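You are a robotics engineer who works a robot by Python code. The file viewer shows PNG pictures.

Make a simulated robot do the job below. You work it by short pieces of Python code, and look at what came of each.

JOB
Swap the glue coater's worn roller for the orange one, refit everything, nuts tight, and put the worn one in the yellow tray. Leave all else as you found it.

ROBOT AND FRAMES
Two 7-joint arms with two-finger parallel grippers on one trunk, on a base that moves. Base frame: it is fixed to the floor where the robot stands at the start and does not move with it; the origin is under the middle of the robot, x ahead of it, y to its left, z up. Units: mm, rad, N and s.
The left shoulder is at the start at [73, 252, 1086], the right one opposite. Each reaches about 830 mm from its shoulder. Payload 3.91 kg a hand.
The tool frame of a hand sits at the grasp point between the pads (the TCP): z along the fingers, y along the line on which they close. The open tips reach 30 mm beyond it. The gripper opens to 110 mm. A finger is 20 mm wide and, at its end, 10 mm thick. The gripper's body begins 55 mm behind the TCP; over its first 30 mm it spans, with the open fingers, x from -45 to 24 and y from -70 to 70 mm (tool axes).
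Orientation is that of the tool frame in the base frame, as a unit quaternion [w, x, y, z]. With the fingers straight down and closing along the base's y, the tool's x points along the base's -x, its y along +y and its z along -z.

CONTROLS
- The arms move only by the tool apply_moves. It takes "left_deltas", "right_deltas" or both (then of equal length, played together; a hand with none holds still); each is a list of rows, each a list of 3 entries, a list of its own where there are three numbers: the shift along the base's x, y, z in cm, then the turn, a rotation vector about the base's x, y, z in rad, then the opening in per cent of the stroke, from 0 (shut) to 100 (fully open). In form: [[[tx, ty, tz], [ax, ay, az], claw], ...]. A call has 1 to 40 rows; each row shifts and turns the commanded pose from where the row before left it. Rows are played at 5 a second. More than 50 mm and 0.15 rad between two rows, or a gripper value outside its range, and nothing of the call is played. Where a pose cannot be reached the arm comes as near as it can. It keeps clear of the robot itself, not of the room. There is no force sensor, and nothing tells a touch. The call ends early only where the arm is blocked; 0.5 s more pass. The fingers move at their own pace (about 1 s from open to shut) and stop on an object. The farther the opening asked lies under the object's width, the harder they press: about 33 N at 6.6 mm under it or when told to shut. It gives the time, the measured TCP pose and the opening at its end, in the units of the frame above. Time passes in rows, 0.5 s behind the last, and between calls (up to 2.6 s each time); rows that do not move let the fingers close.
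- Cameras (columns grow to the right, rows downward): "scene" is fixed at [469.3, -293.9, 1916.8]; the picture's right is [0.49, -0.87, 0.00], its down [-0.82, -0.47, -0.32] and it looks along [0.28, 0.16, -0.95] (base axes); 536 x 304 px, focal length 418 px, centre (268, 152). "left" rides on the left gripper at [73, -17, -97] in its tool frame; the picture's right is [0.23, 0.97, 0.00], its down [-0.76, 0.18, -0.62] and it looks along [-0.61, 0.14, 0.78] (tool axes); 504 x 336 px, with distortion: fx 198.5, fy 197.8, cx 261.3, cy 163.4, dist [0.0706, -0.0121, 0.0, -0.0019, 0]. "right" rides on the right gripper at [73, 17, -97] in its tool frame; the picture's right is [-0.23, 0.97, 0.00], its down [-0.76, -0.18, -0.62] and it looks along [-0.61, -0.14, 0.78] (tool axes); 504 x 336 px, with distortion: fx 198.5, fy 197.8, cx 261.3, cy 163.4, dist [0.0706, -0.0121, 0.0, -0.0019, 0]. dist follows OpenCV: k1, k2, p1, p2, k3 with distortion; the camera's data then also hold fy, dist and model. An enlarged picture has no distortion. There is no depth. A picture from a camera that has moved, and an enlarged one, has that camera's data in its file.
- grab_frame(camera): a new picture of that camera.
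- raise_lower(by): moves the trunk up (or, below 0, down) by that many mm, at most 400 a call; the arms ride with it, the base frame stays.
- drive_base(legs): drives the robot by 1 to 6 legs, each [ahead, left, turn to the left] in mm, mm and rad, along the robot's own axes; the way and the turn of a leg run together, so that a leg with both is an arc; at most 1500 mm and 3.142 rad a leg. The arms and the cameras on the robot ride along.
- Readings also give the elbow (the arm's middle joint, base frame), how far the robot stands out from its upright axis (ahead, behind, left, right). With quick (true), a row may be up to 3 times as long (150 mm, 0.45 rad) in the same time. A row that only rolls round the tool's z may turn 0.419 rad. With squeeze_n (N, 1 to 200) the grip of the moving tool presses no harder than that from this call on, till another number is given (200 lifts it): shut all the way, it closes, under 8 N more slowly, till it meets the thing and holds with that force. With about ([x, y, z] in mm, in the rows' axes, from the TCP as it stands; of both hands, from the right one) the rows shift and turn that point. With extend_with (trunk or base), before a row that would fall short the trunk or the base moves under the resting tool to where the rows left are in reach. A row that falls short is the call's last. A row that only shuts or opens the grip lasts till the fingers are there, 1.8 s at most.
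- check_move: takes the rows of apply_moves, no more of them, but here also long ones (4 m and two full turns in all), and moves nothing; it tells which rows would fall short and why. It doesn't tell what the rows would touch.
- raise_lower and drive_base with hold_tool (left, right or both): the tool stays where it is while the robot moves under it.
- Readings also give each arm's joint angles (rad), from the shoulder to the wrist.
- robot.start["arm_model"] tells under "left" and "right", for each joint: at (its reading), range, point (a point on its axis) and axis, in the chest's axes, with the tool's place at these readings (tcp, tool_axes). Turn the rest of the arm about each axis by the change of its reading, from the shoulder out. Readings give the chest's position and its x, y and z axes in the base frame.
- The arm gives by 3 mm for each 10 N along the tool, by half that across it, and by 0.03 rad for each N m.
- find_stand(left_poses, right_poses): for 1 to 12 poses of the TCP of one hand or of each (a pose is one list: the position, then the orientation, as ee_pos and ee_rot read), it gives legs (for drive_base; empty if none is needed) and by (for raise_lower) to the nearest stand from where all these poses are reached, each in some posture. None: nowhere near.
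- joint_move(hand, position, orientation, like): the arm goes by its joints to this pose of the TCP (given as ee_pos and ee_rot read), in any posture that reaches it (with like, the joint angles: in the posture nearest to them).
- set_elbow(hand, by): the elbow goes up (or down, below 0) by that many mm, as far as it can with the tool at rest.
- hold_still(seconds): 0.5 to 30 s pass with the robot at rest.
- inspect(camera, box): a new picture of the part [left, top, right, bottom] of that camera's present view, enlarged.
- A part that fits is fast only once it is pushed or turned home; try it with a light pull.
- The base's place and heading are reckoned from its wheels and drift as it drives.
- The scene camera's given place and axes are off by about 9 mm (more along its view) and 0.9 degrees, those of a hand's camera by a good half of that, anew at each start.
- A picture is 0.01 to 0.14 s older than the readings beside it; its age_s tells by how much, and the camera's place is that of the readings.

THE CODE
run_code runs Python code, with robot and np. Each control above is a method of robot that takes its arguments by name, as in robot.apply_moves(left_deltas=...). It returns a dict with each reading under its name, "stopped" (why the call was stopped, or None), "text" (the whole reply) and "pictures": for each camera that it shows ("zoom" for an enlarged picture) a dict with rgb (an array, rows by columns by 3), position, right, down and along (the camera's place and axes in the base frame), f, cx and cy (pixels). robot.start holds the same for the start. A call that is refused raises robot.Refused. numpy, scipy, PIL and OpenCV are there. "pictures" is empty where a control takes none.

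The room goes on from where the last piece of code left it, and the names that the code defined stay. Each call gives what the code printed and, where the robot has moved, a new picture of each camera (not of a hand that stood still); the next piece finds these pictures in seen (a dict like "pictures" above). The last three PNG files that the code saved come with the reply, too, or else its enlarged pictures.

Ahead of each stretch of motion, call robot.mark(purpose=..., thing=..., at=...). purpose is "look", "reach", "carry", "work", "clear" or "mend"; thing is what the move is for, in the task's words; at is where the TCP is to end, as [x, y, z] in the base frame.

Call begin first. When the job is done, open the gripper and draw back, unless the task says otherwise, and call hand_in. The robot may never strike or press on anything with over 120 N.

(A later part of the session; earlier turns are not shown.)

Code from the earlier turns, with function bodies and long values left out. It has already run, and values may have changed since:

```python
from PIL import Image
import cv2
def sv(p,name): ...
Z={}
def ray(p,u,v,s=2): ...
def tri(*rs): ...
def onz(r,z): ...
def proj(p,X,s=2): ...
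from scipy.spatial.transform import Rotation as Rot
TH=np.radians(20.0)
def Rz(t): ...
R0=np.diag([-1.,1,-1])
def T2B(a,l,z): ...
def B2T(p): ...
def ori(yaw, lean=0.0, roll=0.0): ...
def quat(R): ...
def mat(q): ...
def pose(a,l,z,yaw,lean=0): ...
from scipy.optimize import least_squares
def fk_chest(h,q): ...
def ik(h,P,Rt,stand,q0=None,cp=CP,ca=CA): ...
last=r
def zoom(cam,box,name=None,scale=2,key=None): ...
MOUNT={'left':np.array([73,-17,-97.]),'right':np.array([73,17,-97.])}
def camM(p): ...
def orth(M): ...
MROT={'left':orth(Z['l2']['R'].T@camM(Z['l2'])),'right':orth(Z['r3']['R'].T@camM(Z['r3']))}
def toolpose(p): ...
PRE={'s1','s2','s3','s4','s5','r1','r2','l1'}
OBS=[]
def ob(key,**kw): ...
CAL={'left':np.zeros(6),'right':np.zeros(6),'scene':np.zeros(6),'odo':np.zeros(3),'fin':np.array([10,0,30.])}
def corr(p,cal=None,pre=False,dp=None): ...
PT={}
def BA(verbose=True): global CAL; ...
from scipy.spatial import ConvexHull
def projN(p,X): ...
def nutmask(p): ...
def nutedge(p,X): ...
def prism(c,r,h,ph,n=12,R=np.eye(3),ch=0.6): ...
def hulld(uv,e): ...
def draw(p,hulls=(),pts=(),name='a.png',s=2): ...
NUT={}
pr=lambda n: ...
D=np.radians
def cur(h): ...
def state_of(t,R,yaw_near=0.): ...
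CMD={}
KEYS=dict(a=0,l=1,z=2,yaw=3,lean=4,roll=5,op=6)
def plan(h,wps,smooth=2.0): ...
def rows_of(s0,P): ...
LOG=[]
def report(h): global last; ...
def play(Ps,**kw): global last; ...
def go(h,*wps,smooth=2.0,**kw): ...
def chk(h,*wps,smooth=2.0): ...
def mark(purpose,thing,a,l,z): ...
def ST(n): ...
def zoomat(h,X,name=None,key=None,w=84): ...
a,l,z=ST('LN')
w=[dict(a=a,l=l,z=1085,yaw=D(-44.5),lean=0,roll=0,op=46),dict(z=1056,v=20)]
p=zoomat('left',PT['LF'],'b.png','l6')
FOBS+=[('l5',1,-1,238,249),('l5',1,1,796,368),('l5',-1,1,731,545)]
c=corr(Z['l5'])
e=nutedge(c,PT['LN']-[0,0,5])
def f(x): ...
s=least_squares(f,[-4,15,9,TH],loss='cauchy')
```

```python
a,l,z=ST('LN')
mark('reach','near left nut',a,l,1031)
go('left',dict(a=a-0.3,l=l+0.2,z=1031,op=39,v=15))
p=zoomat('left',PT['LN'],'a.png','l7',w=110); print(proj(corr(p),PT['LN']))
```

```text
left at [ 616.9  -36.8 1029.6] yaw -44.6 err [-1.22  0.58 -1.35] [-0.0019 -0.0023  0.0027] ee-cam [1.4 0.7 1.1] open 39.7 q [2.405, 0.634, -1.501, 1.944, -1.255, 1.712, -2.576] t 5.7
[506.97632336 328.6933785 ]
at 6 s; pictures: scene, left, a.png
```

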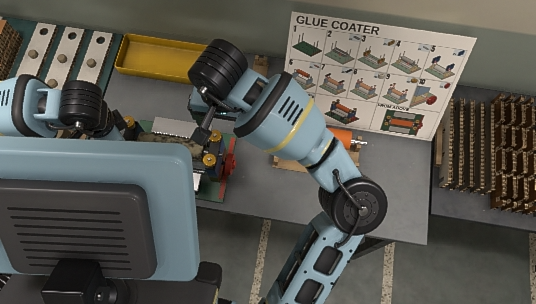

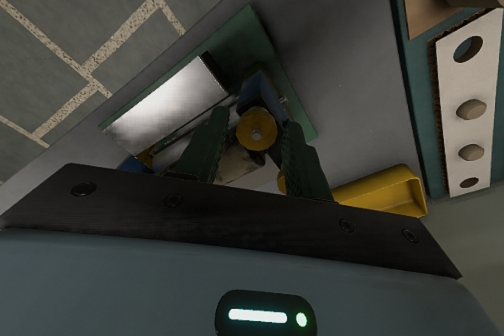

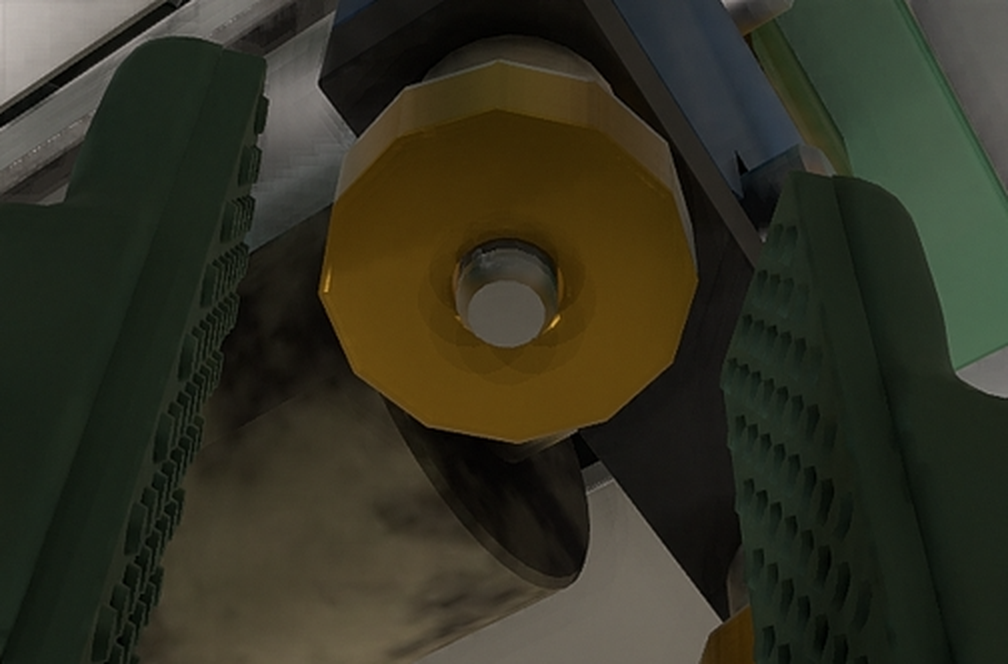

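```python
def fuse(p,ee=None):
    if p.get('fused') or p['cam']=='scene': return p
    t,R=toolpose(p); t2,R2=(p['tcp'],p['R']) if ee is None else ee
    t=(t+t2)/2; R=orth(R+R2); p['position']=t+R@MOUNT[p['cam']]; p['right'],p['down'],p['along']=(R@MROT[p['cam']]).T; p['fused']=True
    return p
for k,p in Z.items():
    if p['cam']=='scene': continue
    if 'tcp' in p: fuse(p)
    else: fuse(p,(np.array(robot.start[p['cam']+'_ee_pos']),mat(robot.start[p['cam']+'_ee_rot'])))
_zoom=zoom
def zoom(cam,box,name=None,scale=2,key=None):
    return fuse(_zoom(cam,box,name,scale,key))
import inspect as _i
POSE_SD=np.array([.55,.55,.55,.0012,.0012,.0012])
def BA(verbose=True,show=None):
    global CAL,DPS
    names=sorted({o[1] for o in OBS})
    for n in names:
        if n not in PT: PT[n]=tri(*[ray(corr(Z[k],pre=k in PRE),u,v) for k,m,u,v in OBS if m==n])[0]
    keys=sorted({o[0] for o in OBS})
    grp={k:(Z[k]['cam'],tuple(np.round(Z[k]['position'],1))) for k in keys}; gl=sorted(set(grp.values()))
    TP={k:toolpose(Z[k]) for k in {o[0] for o in FOBS}}
    def unpack(x):
        cal={'left':x[0:6],'right':x[6:12],'scene':x[12:18],'odo':x[18:21],'fin':x[21:24]}
        pts={n:x[24+3*i:27+3*i] for i,n in enumerate(names)}
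        b=24+3*len(names); dps={g:x[b+6*i:b+6*i+6] for i,g in enumerate(gl)}
        return cal,pts,dps
    def f(x,detail=False):
        cal,pts,dps=unpack(x); cs={k:corr(Z[k],cal,k in PRE,dps[grp[k]]) for k in keys}; res=[]
        for k,n,u,v in OBS: res+=list((proj(cs[k],pts[n])-[u,v])/2.0)
        cf={k:corr(Z[k],cal) for k in TP}
        for k,sx,sy,u,v in FOBS:
            t,R=TP[k]; w,dy,zt=cal['fin']
            res+=list((proj(cf[k],t+R@np.array([sx*w,sy*(Z[k]['open']/2+dy),zt]))-[u,v])/4.0)
        if detail: return np.array(res).reshape(-1,2)
        for h in ('left','right'): res+=list(cal[h]/np.array([3.5,3.5,3.5,.007,.007,.007]))
        res+=list(cal['scene']/np.array([6,6,10,.012,.012,.012]))+list(cal['odo']/np.array([5,5,.01]))+list((cal['fin']-[10,0,30])/np.array([1.5,1,.7]))
        for g in gl: res+=list(dps[g]/POSE_SD)
        return np.array(res)
    x0=np.r_[CAL['left'],CAL['right'],CAL['scene'],CAL['odo'],CAL['fin'],np.concatenate([PT[n] for n in names]),np.zeros(6*len(gl))]
    s=least_squares(f,x0,x_scale='jac',loss='soft_l1',f_scale=2.0,max_nfev=15)
    cal,pts,dps=unpack(s.x); CAL={k:v.copy() for k,v in cal.items()}; PT.update({k:v.copy() for k,v in pts.items()})
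    DPS={k:dps[grp[k]].copy() for k in keys}
    sd=np.sqrt(np.diag(np.linalg.inv(s.jac.T@s.jac)))
    if verbose:
        print('cost',s.cost)
        for k,v in CAL.items(): print(k,v.round(4).tolist())
        for i,n in enumerate(names):
            if show is None or n in show: print(n,B2T(pts[n]).round(1),sd[24+3*i:27+3*i].round(1))
        d=f(s.x,True)
        for o,e in zip(OBS+FOBS,d):
            if np.linalg.norm(e)>2: print('res',o,e.round(1))
        print('pose dev',{[k for k in keys if grp[k]==g][0]:B2T(dps[g][:3]).round(1).tolist() for g in gl})
def best(k): return corr(Z[k],pre=k in PRE,dp=DPS.get(k))
def toolof(c):
    # tool pose from a corrected camera
    cal=CAL[c['cam']]; M=camM(c)@Rot.from_rotvec(cal[3:]).as_matrix().T; o=c['position']-M@cal[:3]
    R=M@MROT[c['cam']].T; return o-R@MOUNT[c['cam']],R
ob('l7',LN=(505,314),bLni=(319,83))
FOBS+=[('l7',1,-1,267,57),('l7',1,1,789,171),('l7',-1,1,721,385)]
BA(show=['LN','LF','RN','RF','bLni','bRni','sp1','sp2'])
t,R=toolof(best('l7')); print('tool',B2T(t).round(2),CMD['left'][:3],'stud in tool',(R.T@(PT['LN']-t)).round(2))
c=best('l7')
# nut vertices: top ring and bottom ring
top=[(497,110),(593,130),(673,193),(698,279),(673,366),(603,426),(517,443),(426,425),(353,372),(319,291),(334,206),(404,132)]
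bot=[(500,60),(591,80),(664,141),(409,86),(347,153)]
def f(x):
    t=x[3]+np.arange(12)*np.pi/6; o=[]
    for pts,dz in ((top,x[0]),(bot,x[0]-x[2])):
        uv=2*projN(c,PT['LN']+np.c_[x[1]*np.cos(t),x[1]*np.sin(t),np.full(12,dz)])
        for q in pts: o+=list(uv[np.argmin(np.linalg.norm(uv-q,axis=1))]-q)
    return o
s=least_squares(f,[-4,15,9,TH]); print(s.x,np.degrees(s.x[3]-TH),np.abs(s.fun).max())
```

```text
cost 28.55917356869459
left [4.2794, 5.6682, 0.8763, -0.0025, -0.0068, 0.0032]
right [-0.8975, -2.5511, -3.6229, 0.0046, 0.002, 0.0064]
scene [-3.4973, -5.1145, 8.0838, 0.0097, -0.0034, -0.0046]
odo [-0.1961, -2.5436, 0.0044]
fin [9.6963, 0.807, 30.1095]
LF [ 678.8  -37.2 1011.1] [0.8 0.6 1.5]
LN [ 618.9  -37.6 1011. ] [0.7 0.4 1.4]
RF [ 680.3 -246.8 1010.2] [0.8 0.6 1.3]
RN [ 620.5 -247.3 1010.5] [0.7 0.6 1.3]
bLni [605.6 -49.2 980.4] [0.6 0.4 1.4]
bRni [ 606.9 -235.4  980.5] [0.7 0.6 1.4]
sp1 [690.   47.  852.3] [1.3 1.1 2.7]
sp2 [ 636.1 -314.1  852.1] [1.2 1.  2.4]
res ('l5', -1, 1, 731, 545) [-0.4  2.1]
res ('l7', -1, 1, 721, 385) [ 0.4 -3.1]
pose dev {'l1': [0.0, -0.2, 0.2], 'l2': [-0.2, 0.0, -0.1], 'l7': [-0.1, -0.2, 0.0], 'l5': [0.5, 0.6, 0.0], 'r1': [-0.1, 0.2, 0.1], 'r3': [-0.1, -0.2, -0.3], 's1': [0.0, 0.0, -0.0]}
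tool [ 617.47  -36.64 1030.21] [ 618.08909346  -37.35734265 1031.        ] stud in tool [-1.72  0.3  19.25]
[-4.17118955 14.77002502  9.10187375  0.34806091] -0.05757889720423761 6.728545070606515
at 6 s; pictures: none, as the robot has not moved
```

```python
def seq(h,*parts):
    # parts: lists of waypoints (smoothed together) or ('op',mm) for a grip-only row
    s0=CMD[h].copy(); out=[]
    for p in parts:
        if isinstance(p,tuple):
            e=CMD[h].copy(); e[6]=p[1]; P=e[None]
        elif isinstance(p,dict): P=plan(h,[p],p.get('sm',1.0))
        else: P=plan(h,p,p[0].get('sm',2.0))
        out.append(P); CMD[h]=P[-1].copy()
    CMD[h]=s0; return np.vstack(out)
def do(h,*parts,**kw): return play({h:seq(h,*parts)},**kw)[h]
mark('work','near left nut',619.1,-37.9,1032)
do('left',dict(a=619.1,l=-37.9,z=1030.7,sm=0.0,n=1),('op',0),dict(dyaw=D(120),dz=1.0,w=0.145))
p=zoomat('left',PT['LN'],'a.png','l8',w=110); print(proj(corr(p),PT['LN']))
```

```text
left at [ 618.4  -41.  1031.6] yaw 75.8 err [-0.72 -3.14 -0.14] [ 0.005  -0.0005 -0.0072] ee-cam [ 0.3  0.8 -0.6] open 28.8 q [2.585, 0.627, -1.721, 1.943, -1.164, 1.553, -0.531] t 9.9
[502.87535952 327.35184983]
at 10 s; pictures: scene, left, a.png
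```

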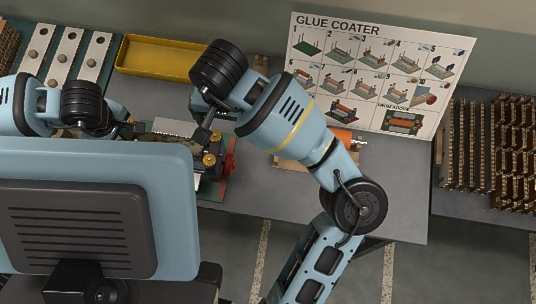

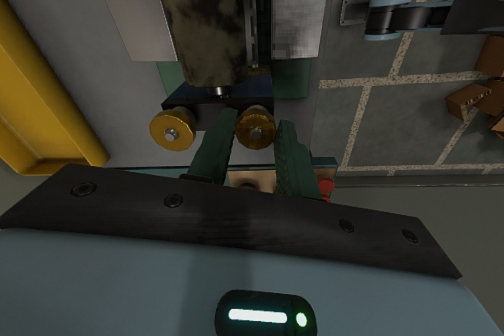

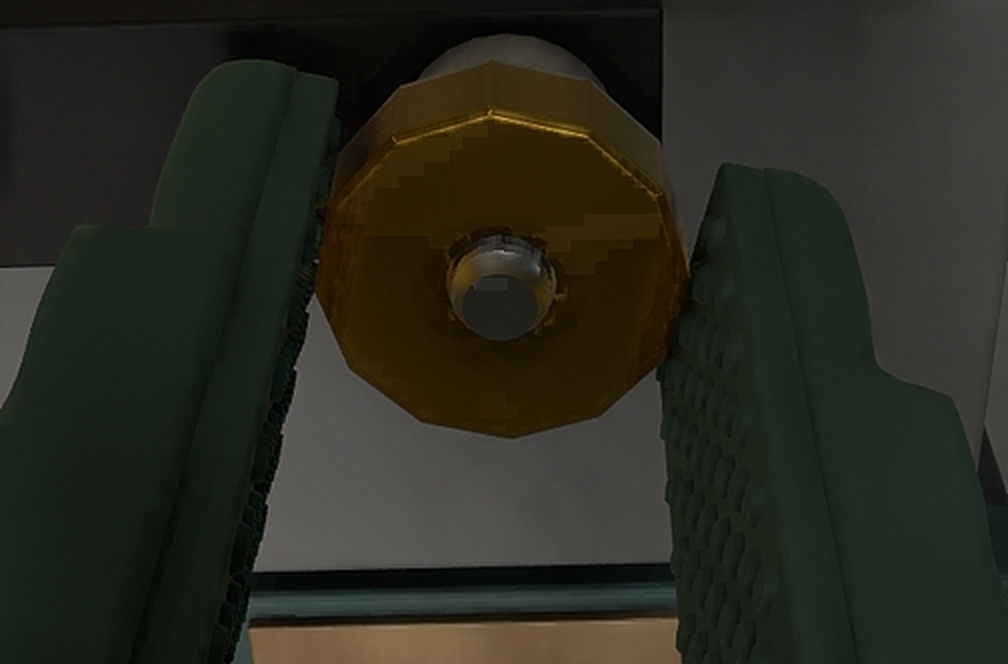

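```python
zoom('left',[140,75,290,175],'a.png',key='l9')
zoom('left',[210,55,320,128],'b.png',key='l10')
for k in ('l9','l10'):
    for n in ('LN','LF','bLni','bLfi','bLno'): print(k,n,proj(corr(Z[k]),PT[n]).round())
print(last['text'])
```

```text
l9 LN [768. 413.]
l9 LF [203. 429.]
l9 bLni [883. 191.]
l9 bLfi [150. 219.]
l9 bLno [883. 368.]
l10 LN [421. 749.]
l10 LF [-357.  771.]
l10 bLni [580. 442.]
l10 bLfi [-431.  481.]
l10 bLno [580. 687.]
time_s: 9.9
left_ee_pos: [595.1, 173.8, 1031.0]
left_ee_rot: [0.001, 0.742, -0.671, 0.003]
left_opening: 28.8
left_joint angles: [2.585, 0.627, -1.721, 1.943, -1.164, 1.553, -0.531]
left_elbow: [389.6, 406.5, 1212.9]
right_ee_pos: [719.9, -58.3, 1167.8]
right_ee_rot: [0.0, -0.172, 0.985, 0.0]
right_opening: 109.8
right_joint angles: [2.52, 0.45, -1.309, 1.51, -1.19, 2.012, -1.946]
right_elbow: [682.5, -329.2, 1214.9]
left joints allow a turn about the tool's z of: [2.443, -3.665]
trunk travel left (down, up): [-350.0, 164.0]
robot x, y, heading: [223.8, -105.4, 0.348]
stands out: [531.0, 306.0, 488.0, 446.0]
chest position: [276.0, -83.1, 1095.5]
chest axes: [[0.8077, 0.2914, -0.5125], [-0.339, 0.9408, 0.0008], [0.4824, 0.1731, 0.8587]]
at 10 s; pictures: a.png, b.png
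```

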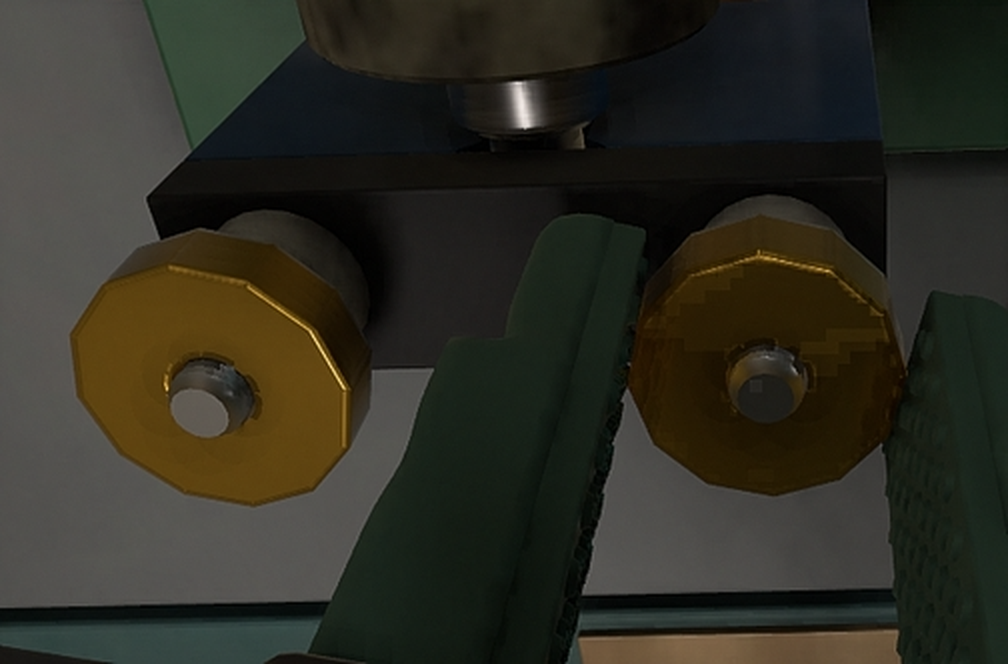

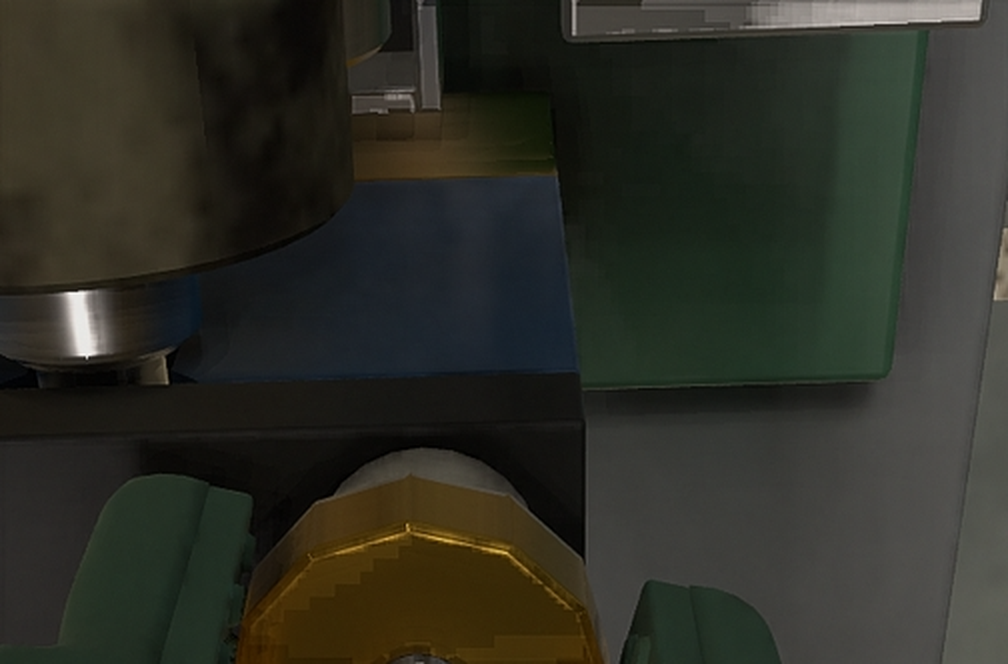

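```python
ob('l9',LN=(766,399),LF=(200,413),bLni=(886,176),bLfi=(146,199))
ob('l10',blueLni=(556,175),bLni=(584,421))
FOBS+=[('l8',1,-1,338,78),('l8',1,1,722,161),('l8',-1,1,658,374)]
BA(show=['LN','LF','RN','RF','bLni','bRni','sp1','sp2'])
for k in ('l7','l9'):
    t,R=toolof(best(k)); print('tool',B2T(t).round(2),CMD['left'][:3],'stud in tool',(R.T@(PT['LN']-t)).round(2))
def fitnut(c,X,top,bot=(),r=None):
    def f(x):
        t=x[3]+np.arange(12)*np.pi/6; o=[]
        for pts,dz in ((top,x[0]),(bot,x[0]-x[2])):
            uv=2*projN(c,X+np.c_[x[1]*np.cos(t),x[1]*np.sin(t),np.full(12,dz)])
            for q in pts: o+=list(uv[np.argmin(np.linalg.norm(uv-q,axis=1))]-q)
        return o+[0.1*(x[2]-9)]
    s=min([least_squares(f,[-4,15,9,TH+p]) for p in (0,.17,.35)],key=lambda s:s.cost); print('dz,r,h',s.x[:3].round(2),'phase',round(np.degrees(s.x[3]-TH)%30,1),np.abs(s.fun).max().round(1))
fitnut(best('l7'),PT['LN'],top,bot)
DPS['l8']=DPS['l9']
fitnut(best('l8'),PT['LN'],[(490,111),(586,132),(664,194),(600,417),(512,438),(422,421),(349,366),(395,137)],[(492,60),(582,80),(401,84)])
fitnut(best('l9'),PT['LF'],[(167,264),(249,282),(314,330),(349,391),(346,448),(315,492),(252,506),(184,494),(118,453),(77,394),(71,333),(104,284)],[(202,228),(277,244),(339,291)])
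print(proj(best('l8'),PT['LN']))
```

```text
cost 35.32923575656329
left [4.7056, 5.5154, 1.2038, -0.003, -0.0094, 0.0019]
right [-0.4545, -2.7529, -3.558, 0.0033, -0.0006, 0.0059]
scene [-5.3357, -5.3192, 7.6826, 0.0094, -0.0007, -0.0042]
odo [-0.3467, -2.6417, 0.0048]
fin [9.7284, 0.7518, 30.0861]
LF [ 679.1  -37.8 1010.3] [0.5 0.5 1.2]
LN [ 619.2  -38.1 1010.3] [0.4 0.4 1. ]
RF [ 680.2 -247.5 1010.3] [0.7 0.5 1.2]
RN [ 620.4 -247.9 1010.5] [0.6 0.5 1.2]
bLni [605.7 -49.8 979.8] [0.4 0.4 1.1]
bRni [ 606.9 -236.1  980.5] [0.6 0.5 1.2]
sp1 [690.6  46.1 851.2] [0.9 0.9 2. ]
sp2 [ 636.1 -315.1  852.2] [1.  0.8 2.3]
res ('l5', -1, 1, 731, 545) [-0.4  2.3]
res ('l7', -1, 1, 721, 385) [ 0.3 -2.8]
res ('l8', -1, 1, 658, 374) [-0.  -2.2]
pose dev {'l1': [-0.0, -0.2, 0.2], 'l2': [-0.3, -0.0, -0.3], 'l7': [-0.1, -0.5, 0.1], 'l5': [0.5, 0.3, 0.1], 'l10': [0.3, 0.9, -0.1], 'r1': [-0.0, 0.1, 0.2], 'r3': [-0.3, -0.5, -0.3], 's1': [0.0, 0.0, -0.0]}
tool [ 617.41  -36.94 1030.33] [ 619.1  -37.9 1031.7] stud in tool [-2.17  0.44 20.06]
tool [ 618.86  -39.69 1031.2 ] [ 619.1  -37.9 1031.7] stud in tool [-1.73  0.08 20.93]
dz,r,h [-4.21 14.84  9.13] phase 30.0 6.7
dz,r,h [-3.52 14.73  9.47] phase 1.2 7.1
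dz,r,h [-4.05 14.87  9.05] phase 29.8 2.9
[501.64517803 307.20470695]
at 10 s; pictures: none, as the robot has not moved
```

```python
def turnP(h,c,ecc,yaw1,z1,w=0.148):
    s=CMD[h].copy(); n=int(np.ceil(abs(yaw1-s[3])/w)); out=[]
    off=lambda y: -ecc*np.array([-np.cos(y),-np.sin(y)])   # ecc: stud's x in the tool frame
    e0=s[:2]-(np.array(c[:2])+off(s[3]))
    for i in range(1,n+1):
        e=s.copy(); e[3]=s[3]+(yaw1-s[3])*i/n; e[2]=s[2]+(z1-s[2])*i/n
        e[:2]=np.array(c[:2])+off(e[3])+e0*max(0,1-i/4); out.append(e)
    return np.array(out)
play({'left':turnP('left',(619.3,-38.1),-1.6,D(255.5),1034.0)})
p=zoomat('left',PT['LN'],'a.png','l11',w=110); print(proj(corr(p),PT['LN']))
p=zoomat('left',PT['LN'],'b.png','l12',w=220); print([proj(corr(p),PT[n]).round() for n in ('LN','LF','bLni','bLno','bLfi')])
```

```text
left at [ 618.7  -36.2 1030.6] yaw 255.5 err [-1.    0.31 -3.44] [-0.0004 -0.      0.0033] ee-cam [ 1.2 -0.3  1.6] open 28.8 q [2.658, 0.616, -1.815, 1.941, -1.126, 1.499, 2.574] t 14.7
[495.79990481 320.3488547 ]
[array([498., 323.]), array([892., 312.]), array([434., 296.]), array([420., 176.]), array([903., 280.])]
at 15 s; pictures: scene, left, a.png, b.png
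```

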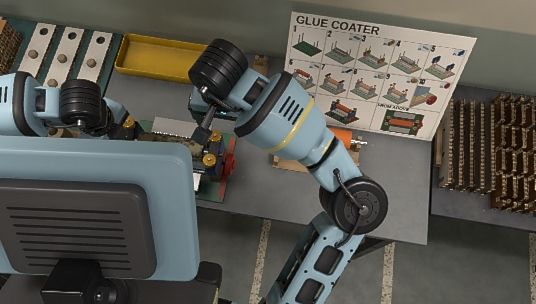

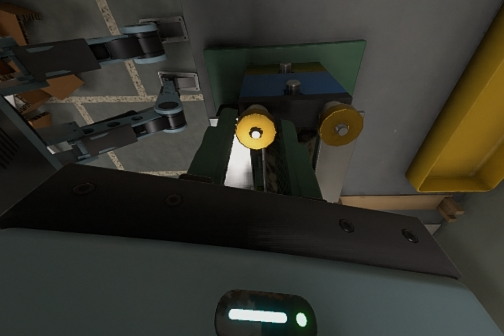

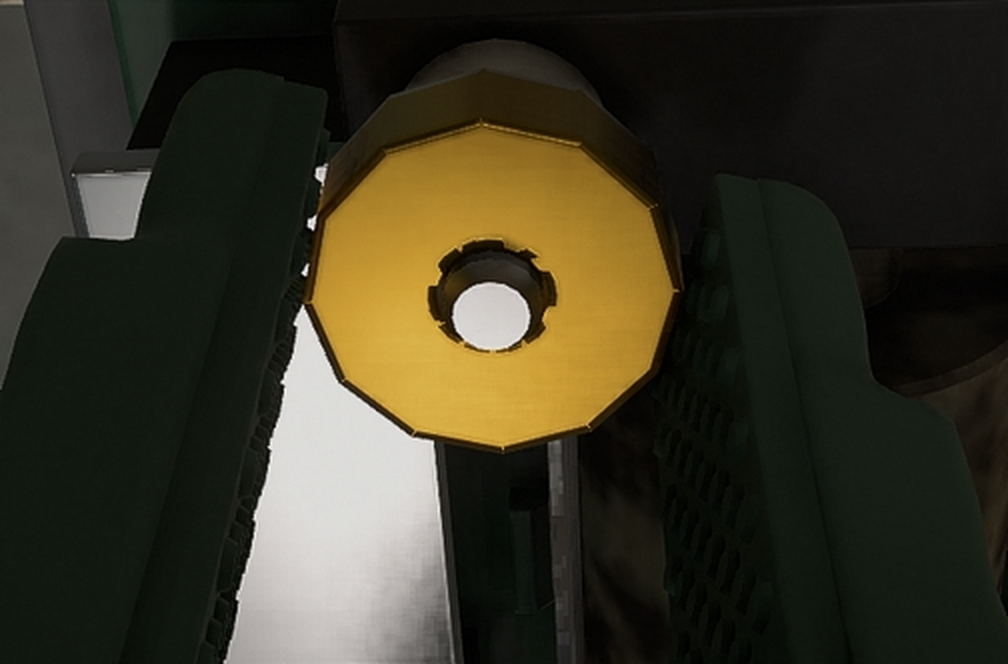

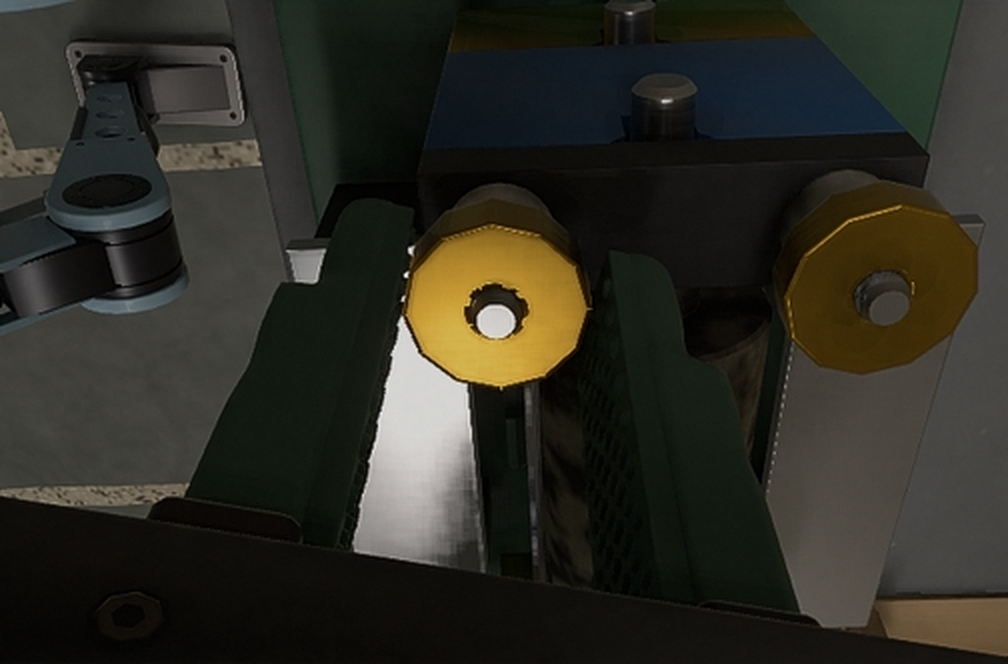

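```python
ob('l11',LN=(491,316),bLno=(333,24))
ob('l12',LF=(889,307),bLno=(418,173))
BA(show=['LN','LF','RN','RF','bLni','bRni','sp1','sp2'])
t,R=toolof(best('l11')); print('tool',B2T(t).round(2),CMD['left'][:3],'stud in tool',(R.T@(PT['LN']-t)).round(2))
fitnut(best('l11'),PT['LN'],[(482,120),(582,140),(657,204),(681,290),(658,371),(590,431),(502,453),(412,438),(339,382),(304,303),(319,215),(385,148)],[(484,69),(577,88),(392,94)])
```

```text
cost 36.880194699580144
left [4.6653, 5.5982, 1.1623, -0.0025, -0.0091, 0.002]
right [-0.4097, -2.6953, -3.5814, 0.0037, -0.0009, 0.0058]
scene [-5.2803, -5.6957, 7.3447, 0.009, -0.0007, -0.0043]
odo [-0.4005, -2.711, 0.0048]
fin [9.7302, 0.7673, 30.0929]
LF [ 679.2  -37.6 1010. ] [0.5 0.4 1. ]
LN [ 619.1  -38.1 1010.1] [0.3 0.3 0.9]
RF [ 680.2 -247.5 1010.1] [0.6 0.5 1.1]
RN [ 620.4 -247.9 1010.4] [0.5 0.5 1.1]
bLni [605.6 -49.8 979.7] [0.3 0.3 1. ]
bRni [ 606.9 -236.1  980.4] [0.5 0.5 1.1]
sp1 [690.4  46.2 850.9] [0.9 0.9 1.8]
sp2 [ 636.  -315.2  851.9] [1.  0.8 2.2]
res ('l5', -1, 1, 731, 545) [-0.4  2.3]
res ('l7', -1, 1, 721, 385) [ 0.3 -2.8]
res ('l8', -1, 1, 658, 374) [-0.  -2.2]
pose dev {'l1': [-0.0, -0.2, 0.2], 'l2': [-0.4, -0.0, -0.3], 'l7': [-0.2, -0.4, 0.1], 'l5': [0.4, 0.3, 0.1], 'l11': [0.3, -0.1, 0.2], 'l10': [0.2, 0.9, -0.2], 'r1': [-0.0, 0.1, 0.3], 'r3': [-0.3, -0.5, -0.3], 's1': [0.0, 0.0, -0.0]}
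tool [ 619.6  -36.5 1031.6] [ 619.70060801  -36.55096378 1034.        ] stud in tool [-1.69 -0.06 21.46]
dz,r,h [-3.   14.79  9.38] phase 0.4 3.5
at 15 s; pictures: none, as the robot has not moved
```

```python
def roll(y,w=0.4): return dict(yaw=D(y),w=w,sm=1.0)
def shift(**k): return dict(sm=0.0,n=1,**k)
SA,SL=619.2,-38.1
mark('work','near left nut',SA,SL,1034)
do('left',('op',39),shift(a=SA,l=SL,z=1031.7),roll(-44.5),shift(),('op',0),shift(dz=2.5),roll(270.5,0.3))
p=zoomat('left',PT['LN'],'a.png','l13',w=110); print(proj(corr(p),PT['LN']))
```

```text
left at [ 620.   -37.6 1033.9] yaw 270.5 err [ 0.76  0.53 -0.34] [0.0006 0.0024 0.0038] ee-cam [-0.6 -0.1 -0.7] open 26.9 q [2.691, 0.604, -1.85, 1.939, -1.105, 1.477, 2.826] t 23.8
[506.87895191 334.84659969]
at 24 s; pictures: scene, left, a.png
```

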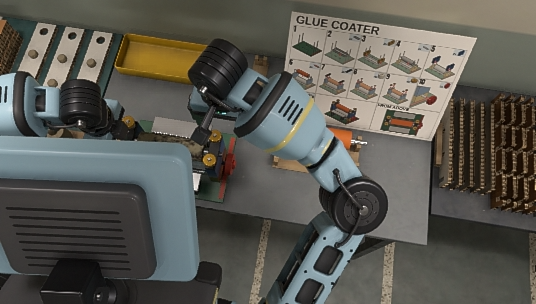

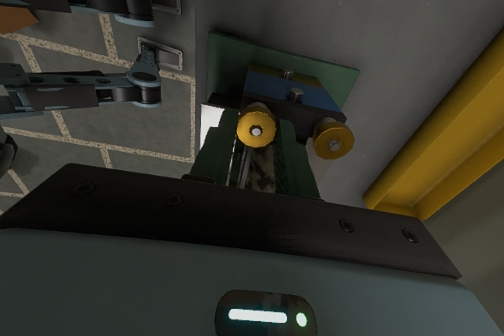

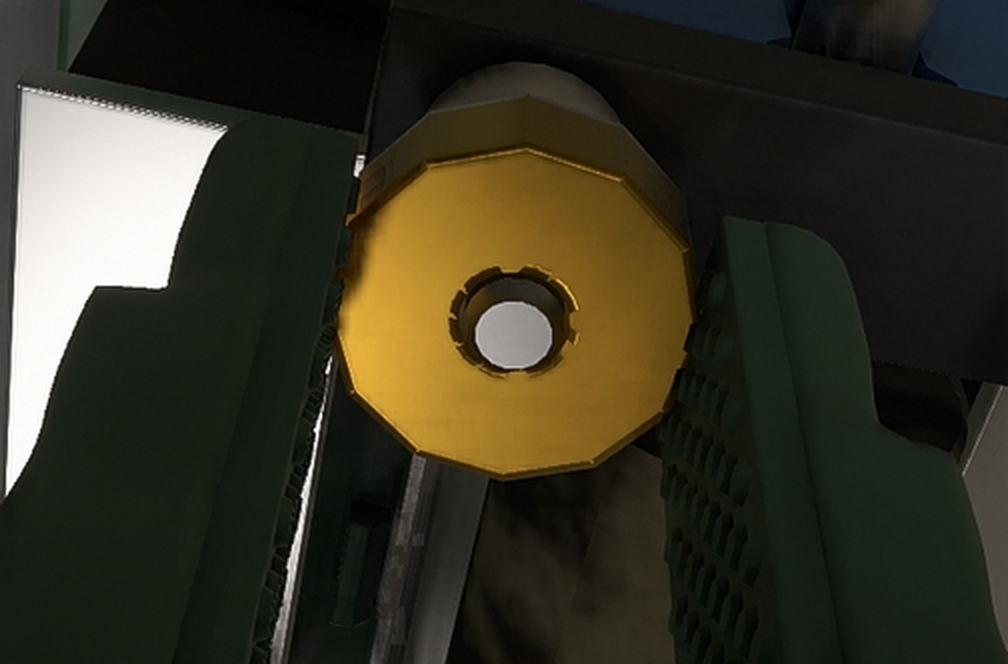

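```python
def align(key,X,uv):
    # corrected camera, shifted sideways so that point X falls on pixel uv
    c=corr(Z[key]); o,d=ray(c,*uv); r=np.array(X)-o; c['position']=o+(r-d*(r@d)); return c
c=align('l13',PT['LN'],(513,335))
t,R=toolof(c); print('tool',B2T(t).round(2),CMD['left'][:3],'stud in tool',(R.T@(PT['LN']-t)).round(2))
fitnut(c,PT['LN'],[(527,148),(622,176),(689,250),(695,339),(665,417),(594,467),(503,480),(415,456),(351,393),(426,164)],[(527,95),(618,123),(431,111)])
zoomat('left',PT['LN'],'a.png',w=84);
```

```text
tool [ 619.19  -37.73 1033.54] [ 619.2  -38.1 1034.2] stud in tool [-0.45 -0.08 23.39]
dz,r,h [-1.66 14.65  9.91] phase 8.9 5.3
at 24 s; pictures: a.png
```

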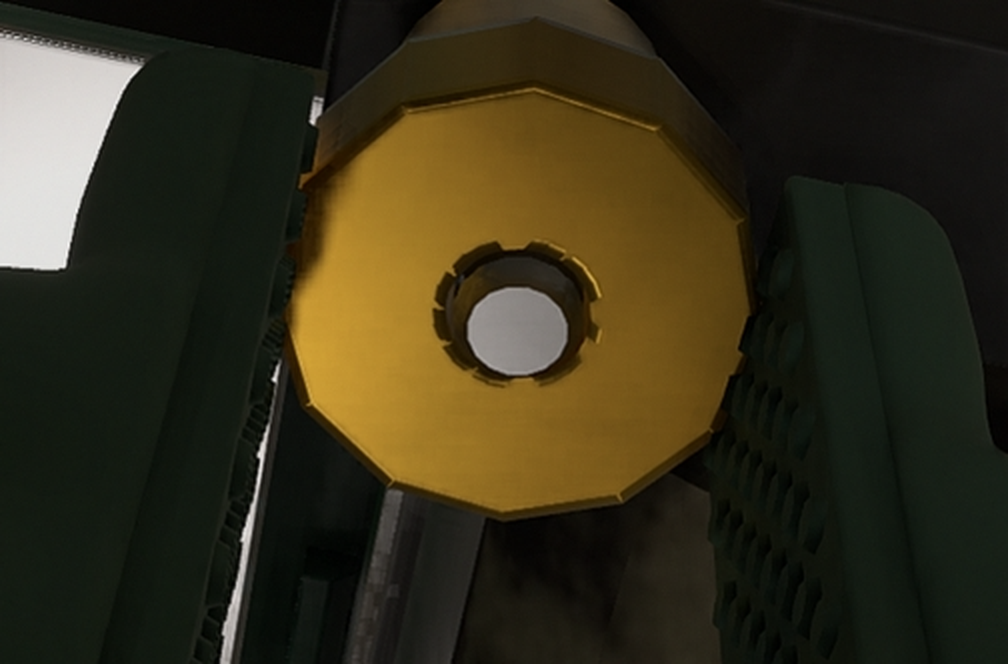

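```python
do('left',shift(dz=2.0))
p=zoomat('left',PT['LN'],'a.png','l14',w=110); print(proj(corr(p),PT['LN']))
```

```text
left at [ 619.9  -37.5 1033.8] yaw 270.5 err [ 0.73  0.56 -2.37] [0.0004 0.0023 0.0042] ee-cam [-0.6 -0.2 -0.6] open 26.9 q [2.693, 0.602, -1.85, 1.939, -1.105, 1.477, 2.827] t 24.1
[506.9606672 330.3104315]
at 24 s; pictures: scene, a.png
```

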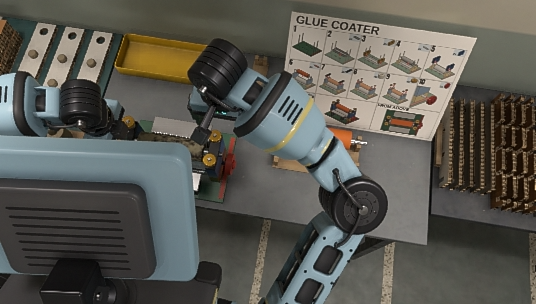

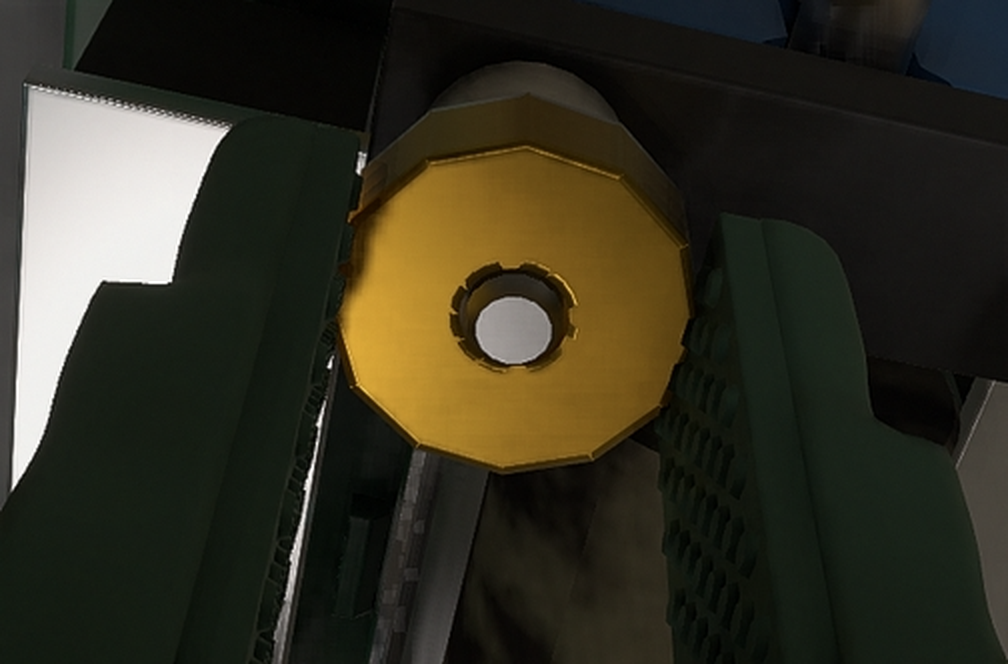

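```python
print(last['text'])
print(state_of(*cur('left'),CMD['left'][3]))
p=zoomat('left',PT['LN'],'a.png','l14',w=110)
```

```text
time_s: 24.1
left_ee_pos: [594.9, 176.4, 1033.2]
left_ee_rot: [-0.002, 0.57, 0.822, 0.001]
left_opening: 26.9
left_joint angles: [2.693, 0.602, -1.85, 1.939, -1.105, 1.477, 2.827]
left_elbow: [382.3, 397.3, 1240.1]
right_ee_pos: [719.7, -58.4, 1167.5]
right_ee_rot: [0.0, -0.172, 0.985, 0.0]
right_opening: 109.8
right_joint angles: [2.517, 0.452, -1.311, 1.513, -1.192, 2.009, -1.946]
right_elbow: [683.6, -332.3, 1217.2]
left joints allow a turn about the tool's z of: [5.934, -0.175]
trunk travel left (down, up): [-350.0, 164.0]
robot x, y, heading: [223.7, -105.3, 0.348]
stands out: [531.0, 306.0, 487.0, 445.0]
chest position: [275.6, -81.0, 1097.3]
chest axes: [[0.8085, 0.2913, -0.5113], [-0.3392, 0.9407, -0.0004], [0.4808, 0.1738, 0.8594]]
[ 6.19930105e+02 -3.75352493e+01  1.03383214e+03  4.72155735e+00
  2.26393918e-03  4.24191673e-03]
at 24 s; pictures: a.png
```

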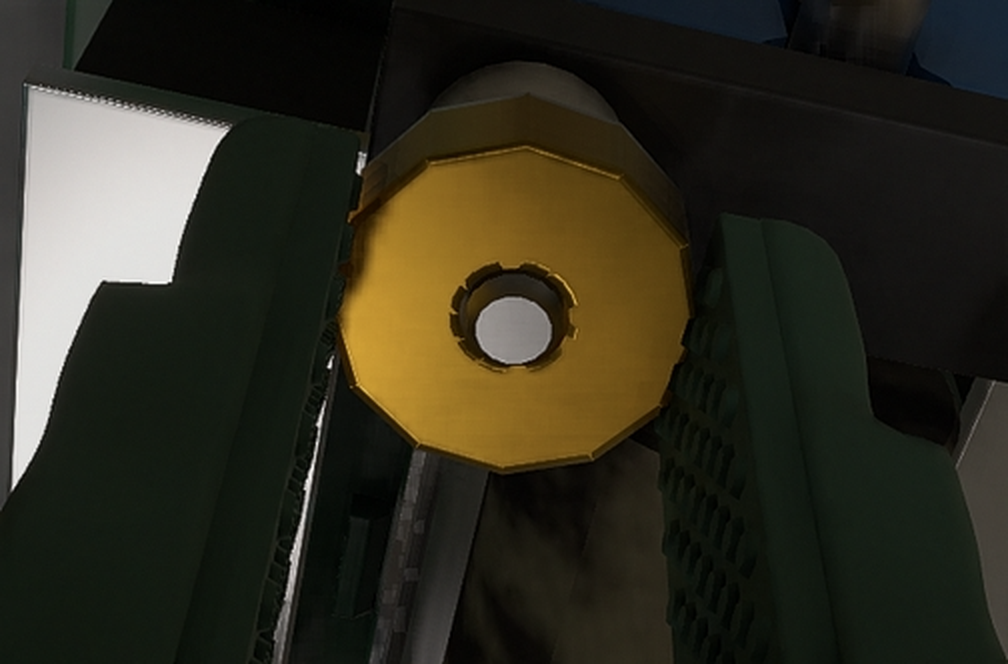

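```python
last=robot.hold_still(seconds=0.5); report('left')
p=zoomat('left',PT['LN'],'a.png','l14',w=110)
```

```text
left at [ 619.9  -37.5 1033.8] yaw 270.5 err [ 0.73  0.57 -2.37] [-0.      0.0026  0.0043] ee-cam [-0.6 -0.2 -0.6] open 26.9 q [2.693, 0.602, -1.85, 1.939, -1.105, 1.477, 2.827] t 24.6
at 25 s; pictures: scene, a.png
```

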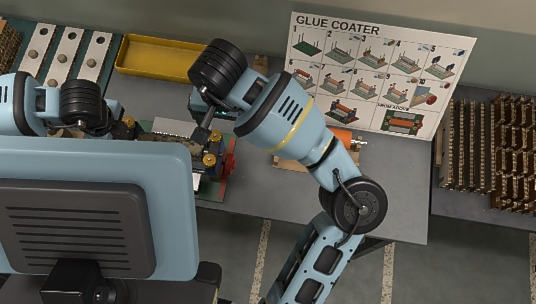

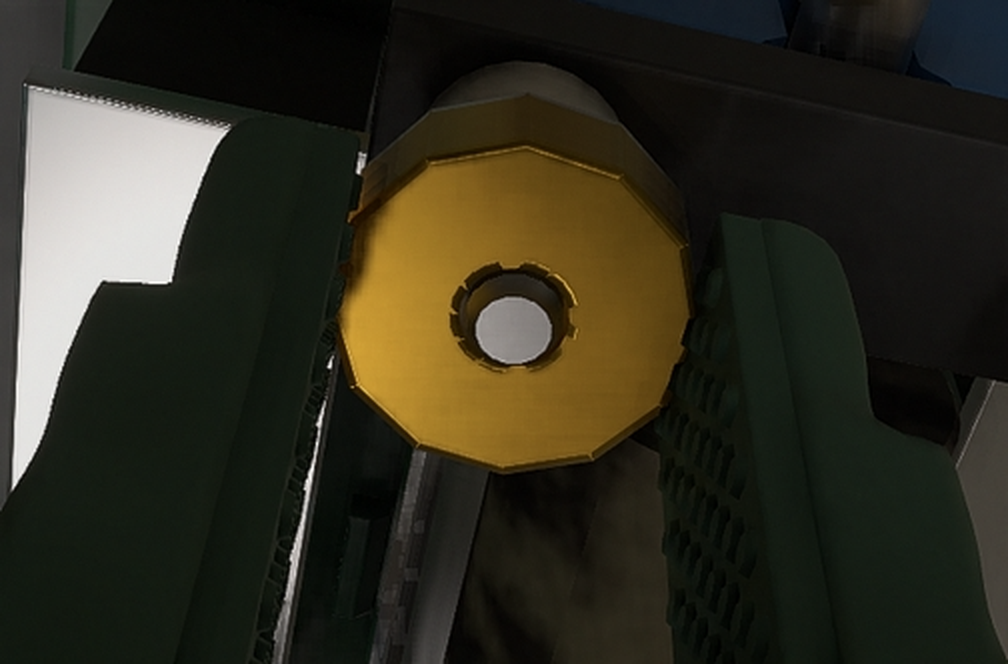

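```python
def hold(n=1): return dict(sm=0.0,n=n)
SA,SL=619.2,-38.1
mark('work','near left nut',SA,SL,1035)
do('left',('op',39),shift(a=SA,l=SL,z=1031.9),roll(-36.1),hold(2),('op',0),shift(dz=3.2),roll(272,0.3))
p=zoomat('left',PT['LN'],'a.png','l15',w=110); print(proj(corr(p),PT['LN']))
```

```text
left at [ 620.3  -37.1 1033.1] yaw 272.2 err [ 1.13  0.98 -2.05] [ 0.0036  0.0019 -0.0002] ee-cam [-1.3 -1.7 -0.7] open 26.9 q [2.704, 0.604, -1.862, 1.941, -1.098, 1.464, 2.854] t 33.6
[516.14751012 325.64866495]
at 34 s; pictures: scene, a.png
```

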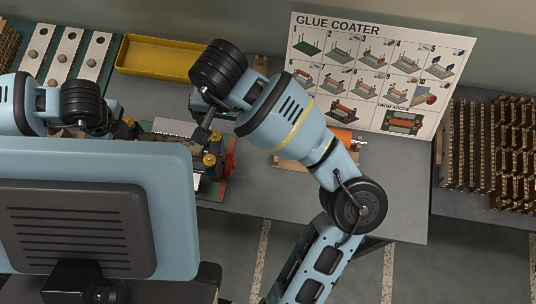

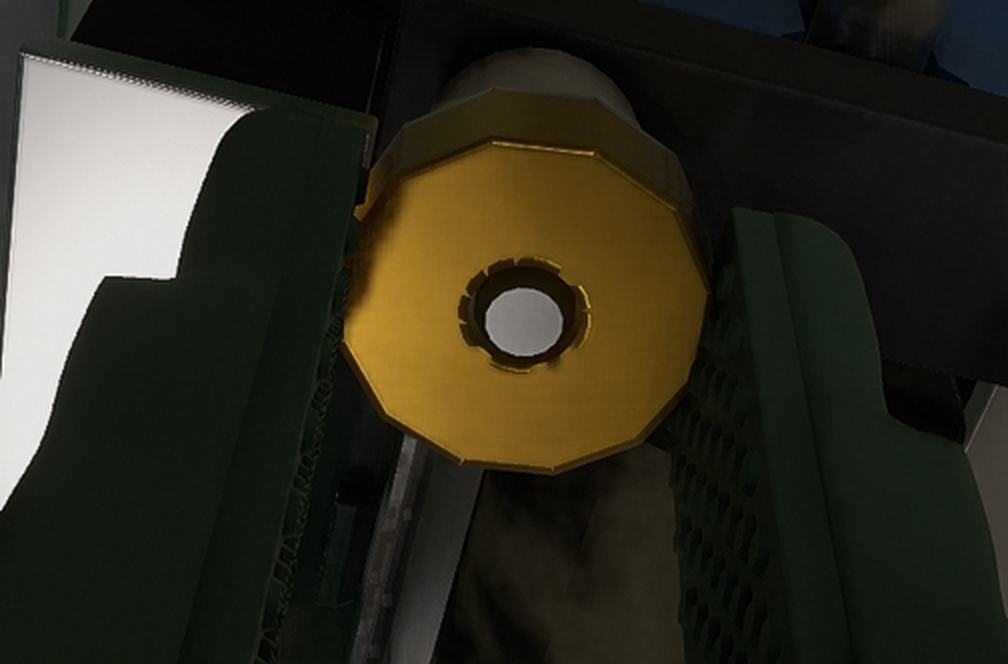

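```python
c=align('l15',PT['LN'],(524,321))
t,R=toolof(c); print('tool',B2T(t).round(2),CMD['left'][:3],'stud in tool',(R.T@(PT['LN']-t)).round(2))
fitnut(c,PT['LN'],[(493,137),(597,148),(677,203),(711,288),(696,374),(638,442),(553,474),(460,464),(383,418),(341,342),(403,177)],[(496,87),(594,98),(410,122),(672,152)])
```

```text
tool [ 619.19  -38.39 1032.92] [ 619.2  -38.1 1035.1] stud in tool [ 0.34 -0.06 22.77]
dz,r,h [-0.86 14.63  9.46] phase 23.4 5.5
at 34 s; pictures: none, as the robot has not moved
```

```python
mark('work','near left nut',SA,SL,1036)
do('left',('op',39),shift(a=SA,l=SL,z=1032.7),roll(-43),hold(1),('op',0),shift(dz=3.5),roll(272,0.33))
p=zoomat('left',PT['LN'],'a.png','l16',w=110); print(proj(corr(p),PT['LN']))
```

```text
left at [ 619.1  -36.8 1035. ] yaw 272.1 err [-0.13  1.32 -1.17] [ 0.0026  0.0023 -0.0011] ee-cam [1.2 0.1 1.3] open 26.9 q [2.712, 0.604, -1.866, 1.939, -1.091, 1.466, 2.847] t 42.2
[495.82571844 324.50913885]
at 42 s; pictures: scene, left, a.png
```

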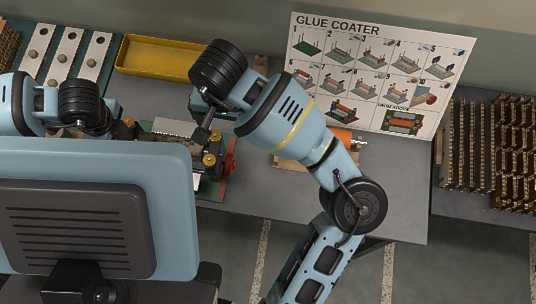

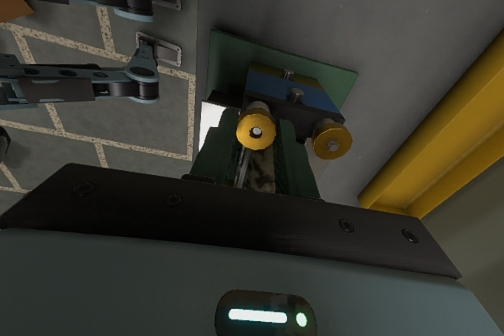

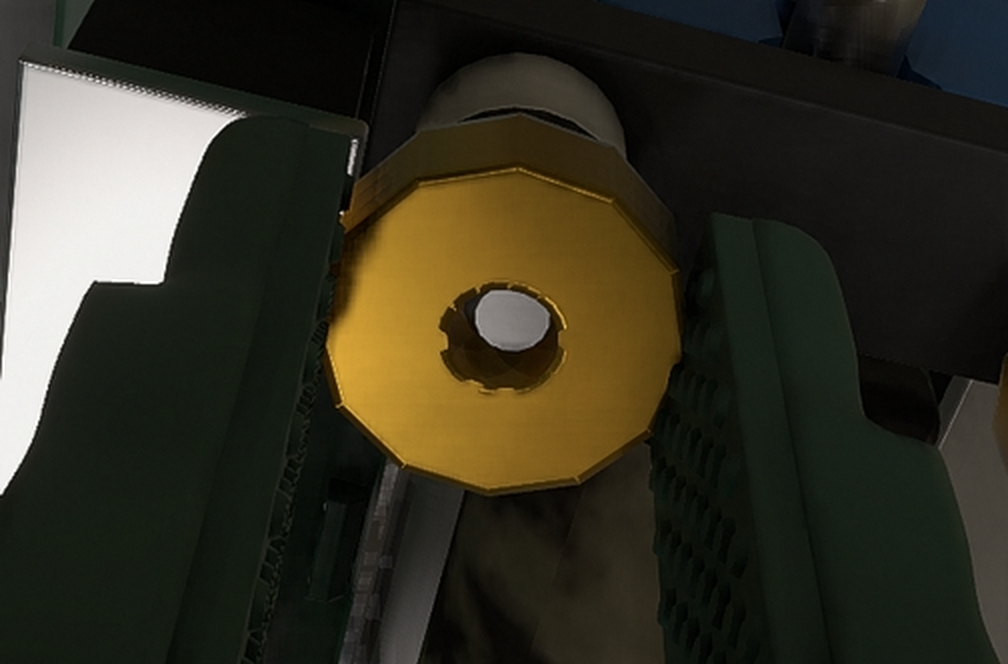

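```python
def toolcam(key):
    # corrected camera expressed in the tool frame
    c=corr(Z[key]); t,R=toolof(c); q=dict(c); q['position']=R.T@(c['position']-t)
    for k in ('right','down','along'): q[k]=R.T@c[k]
    return q
def heldnut(key,top,bot=(),r=14.8,h=9.1):
    c=toolcam(key)
    def f(x):
        t=x[3]+np.arange(12)*np.pi/6; o=[]
        for pts,dz in ((top,0),(bot,h)):
            uv=2*projN(c,x[:3]+np.c_[r*np.cos(t),r*np.sin(t),np.full(12,dz)])
            for q in pts: o+=list(uv[np.argmin(np.linalg.norm(uv-q,axis=1))]-q)
        return o
    s=min([least_squares(f,[0,0,23,p]) for p in (0,.17,.35)],key=lambda s:s.cost); print('nut top centre in tool',s.x[:3].round(2),'phase',round(np.degrees(s.x[3])%30,1),np.abs(s.fun).max().round(1)); return s.x
heldnut('l15',[(493,137),(597,148),(677,203),(711,288),(696,374),(638,442),(553,474),(460,464),(383,418),(341,342),(403,177)],[(496,87),(594,98),(410,122),(672,152)])
heldnut('l16',[(518,166),(614,197),(678,271),(681,357),(651,434),(580,484),(492,495),(403,468),(338,404),(417,180)],[(519,113),(610,143),(422,129)])
print('bobbin tube top',B2T(tri(ray(corr(Z['l4']),907,243),ray(corr(Z['s5']),22,157))[0]))
for n,(k,u,v) in dict(trayFLtop=('l4',507,563),trayFLbot=('l4',510,512),plateBL=('l4',333,242),tabL=('l4',640,190),strip=('l4',722,207)).items():
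    print(n,[B2T(onz(ray(corr(Z[k]),u,v),z)).round() for z in (851,863,895)])
print('shelf rear left',B2T(tri(ray(corr(Z['s1']),627,57),ray(corr(Z['r6']),690,42))[0]),'rear right',B2T(tri(ray(corr(Z['s2']),512,31),ray(corr(Z['r3']),507,616))[0]))
print('tray FL top',B2T(tri(ray(corr(Z['s3']),156,232),ray(corr(Z['r6']),965,240))[0]),'FR',B2T(tri(ray(corr(Z['s3']),735,324),ray(corr(Z['r6']),263,372))[0]),'BR',B2T(tri(ray(corr(Z['s3']),774,153),ray(corr(Z['r6']),278,517))[0]))
```

```text
nut top centre in tool [-0.25  0.07 24.79] phase 8.8 5.4
nut top centre in tool [-1.39 -0.05 23.45] phase 22.6 7.5
bobbin tube top [651.27836955 178.94115052 947.7       ]
trayFLtop [array([916., 104., 851.]), array([904., 101., 863.]), array([874.,  95., 895.])]
trayFLbot [array([881.,  97., 851.]), array([871.,  95., 863.]), array([842.,  89., 895.])]
plateBL [array([750.,  -7., 851.]), array([743.,  -7., 863.]), array([724.,  -5., 895.])]
tabL [array([699., 111., 851.]), array([693., 108., 863.]), array([678., 101., 895.])]
strip [array([699., 146., 851.]), array([693., 142., 863.]), array([678., 133., 895.])]
shelf rear left [734.17176407 -69.59885661 927.        ] rear right [ 734.93945653 -218.65032641  927.        ]
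tray FL top [877.39363424  95.25849356 892.2       ] FR [ 881.62131523 -228.19403265  885.2       ] BR [ 989.14217643 -228.37951922  888.8       ]
at 42 s; pictures: none, as the robot has not moved
```

```python
PARK={'LN':(795,65,182),'LF':(795,5,182)}
a,l,y=PARK['LN']
w=[dict(z=1062,v=18),dict(a=715,l=35,z=1050,yaw=D(225)),dict(a=a,l=l,z=960,yaw=D(y)),dict(z=898,v=30)]
chk('left',*w)
mark('carry','near left nut',a,l,884)
go('left',*w)
p=zoomat('left',T2B(a,l,860),'a.png','l17',w=110)
p=zoom('left',[150,0,504,200],'b.png',key='l18')
print({n:proj(corr(p),PT[n]).round().tolist() for n in ('sp1','sp4','sp5','LF','LN','bLfi')})
```

```text
17 every row is in reach
left at [794.7  65.8 898.1] yaw 182.2 err [-0.32  0.81  0.15] [ 0.0043 -0.0014  0.0029] ee-cam [-0.1  2.5  0.6] open 26.9 q [2.26, 0.579, -1.827, 1.295, -1.401, 1.445, 0.73] t 45.9
{'sp1': [299.0, 622.0], 'sp4': [314.0, 412.0], 'sp5': [1026.0, 421.0], 'LF': [654.0, 1343.0], 'LN': [521.0, 1320.0], 'bLfi': [678.0, 1123.0]}
at 46 s; pictures: scene, left, a.png, b.png
```

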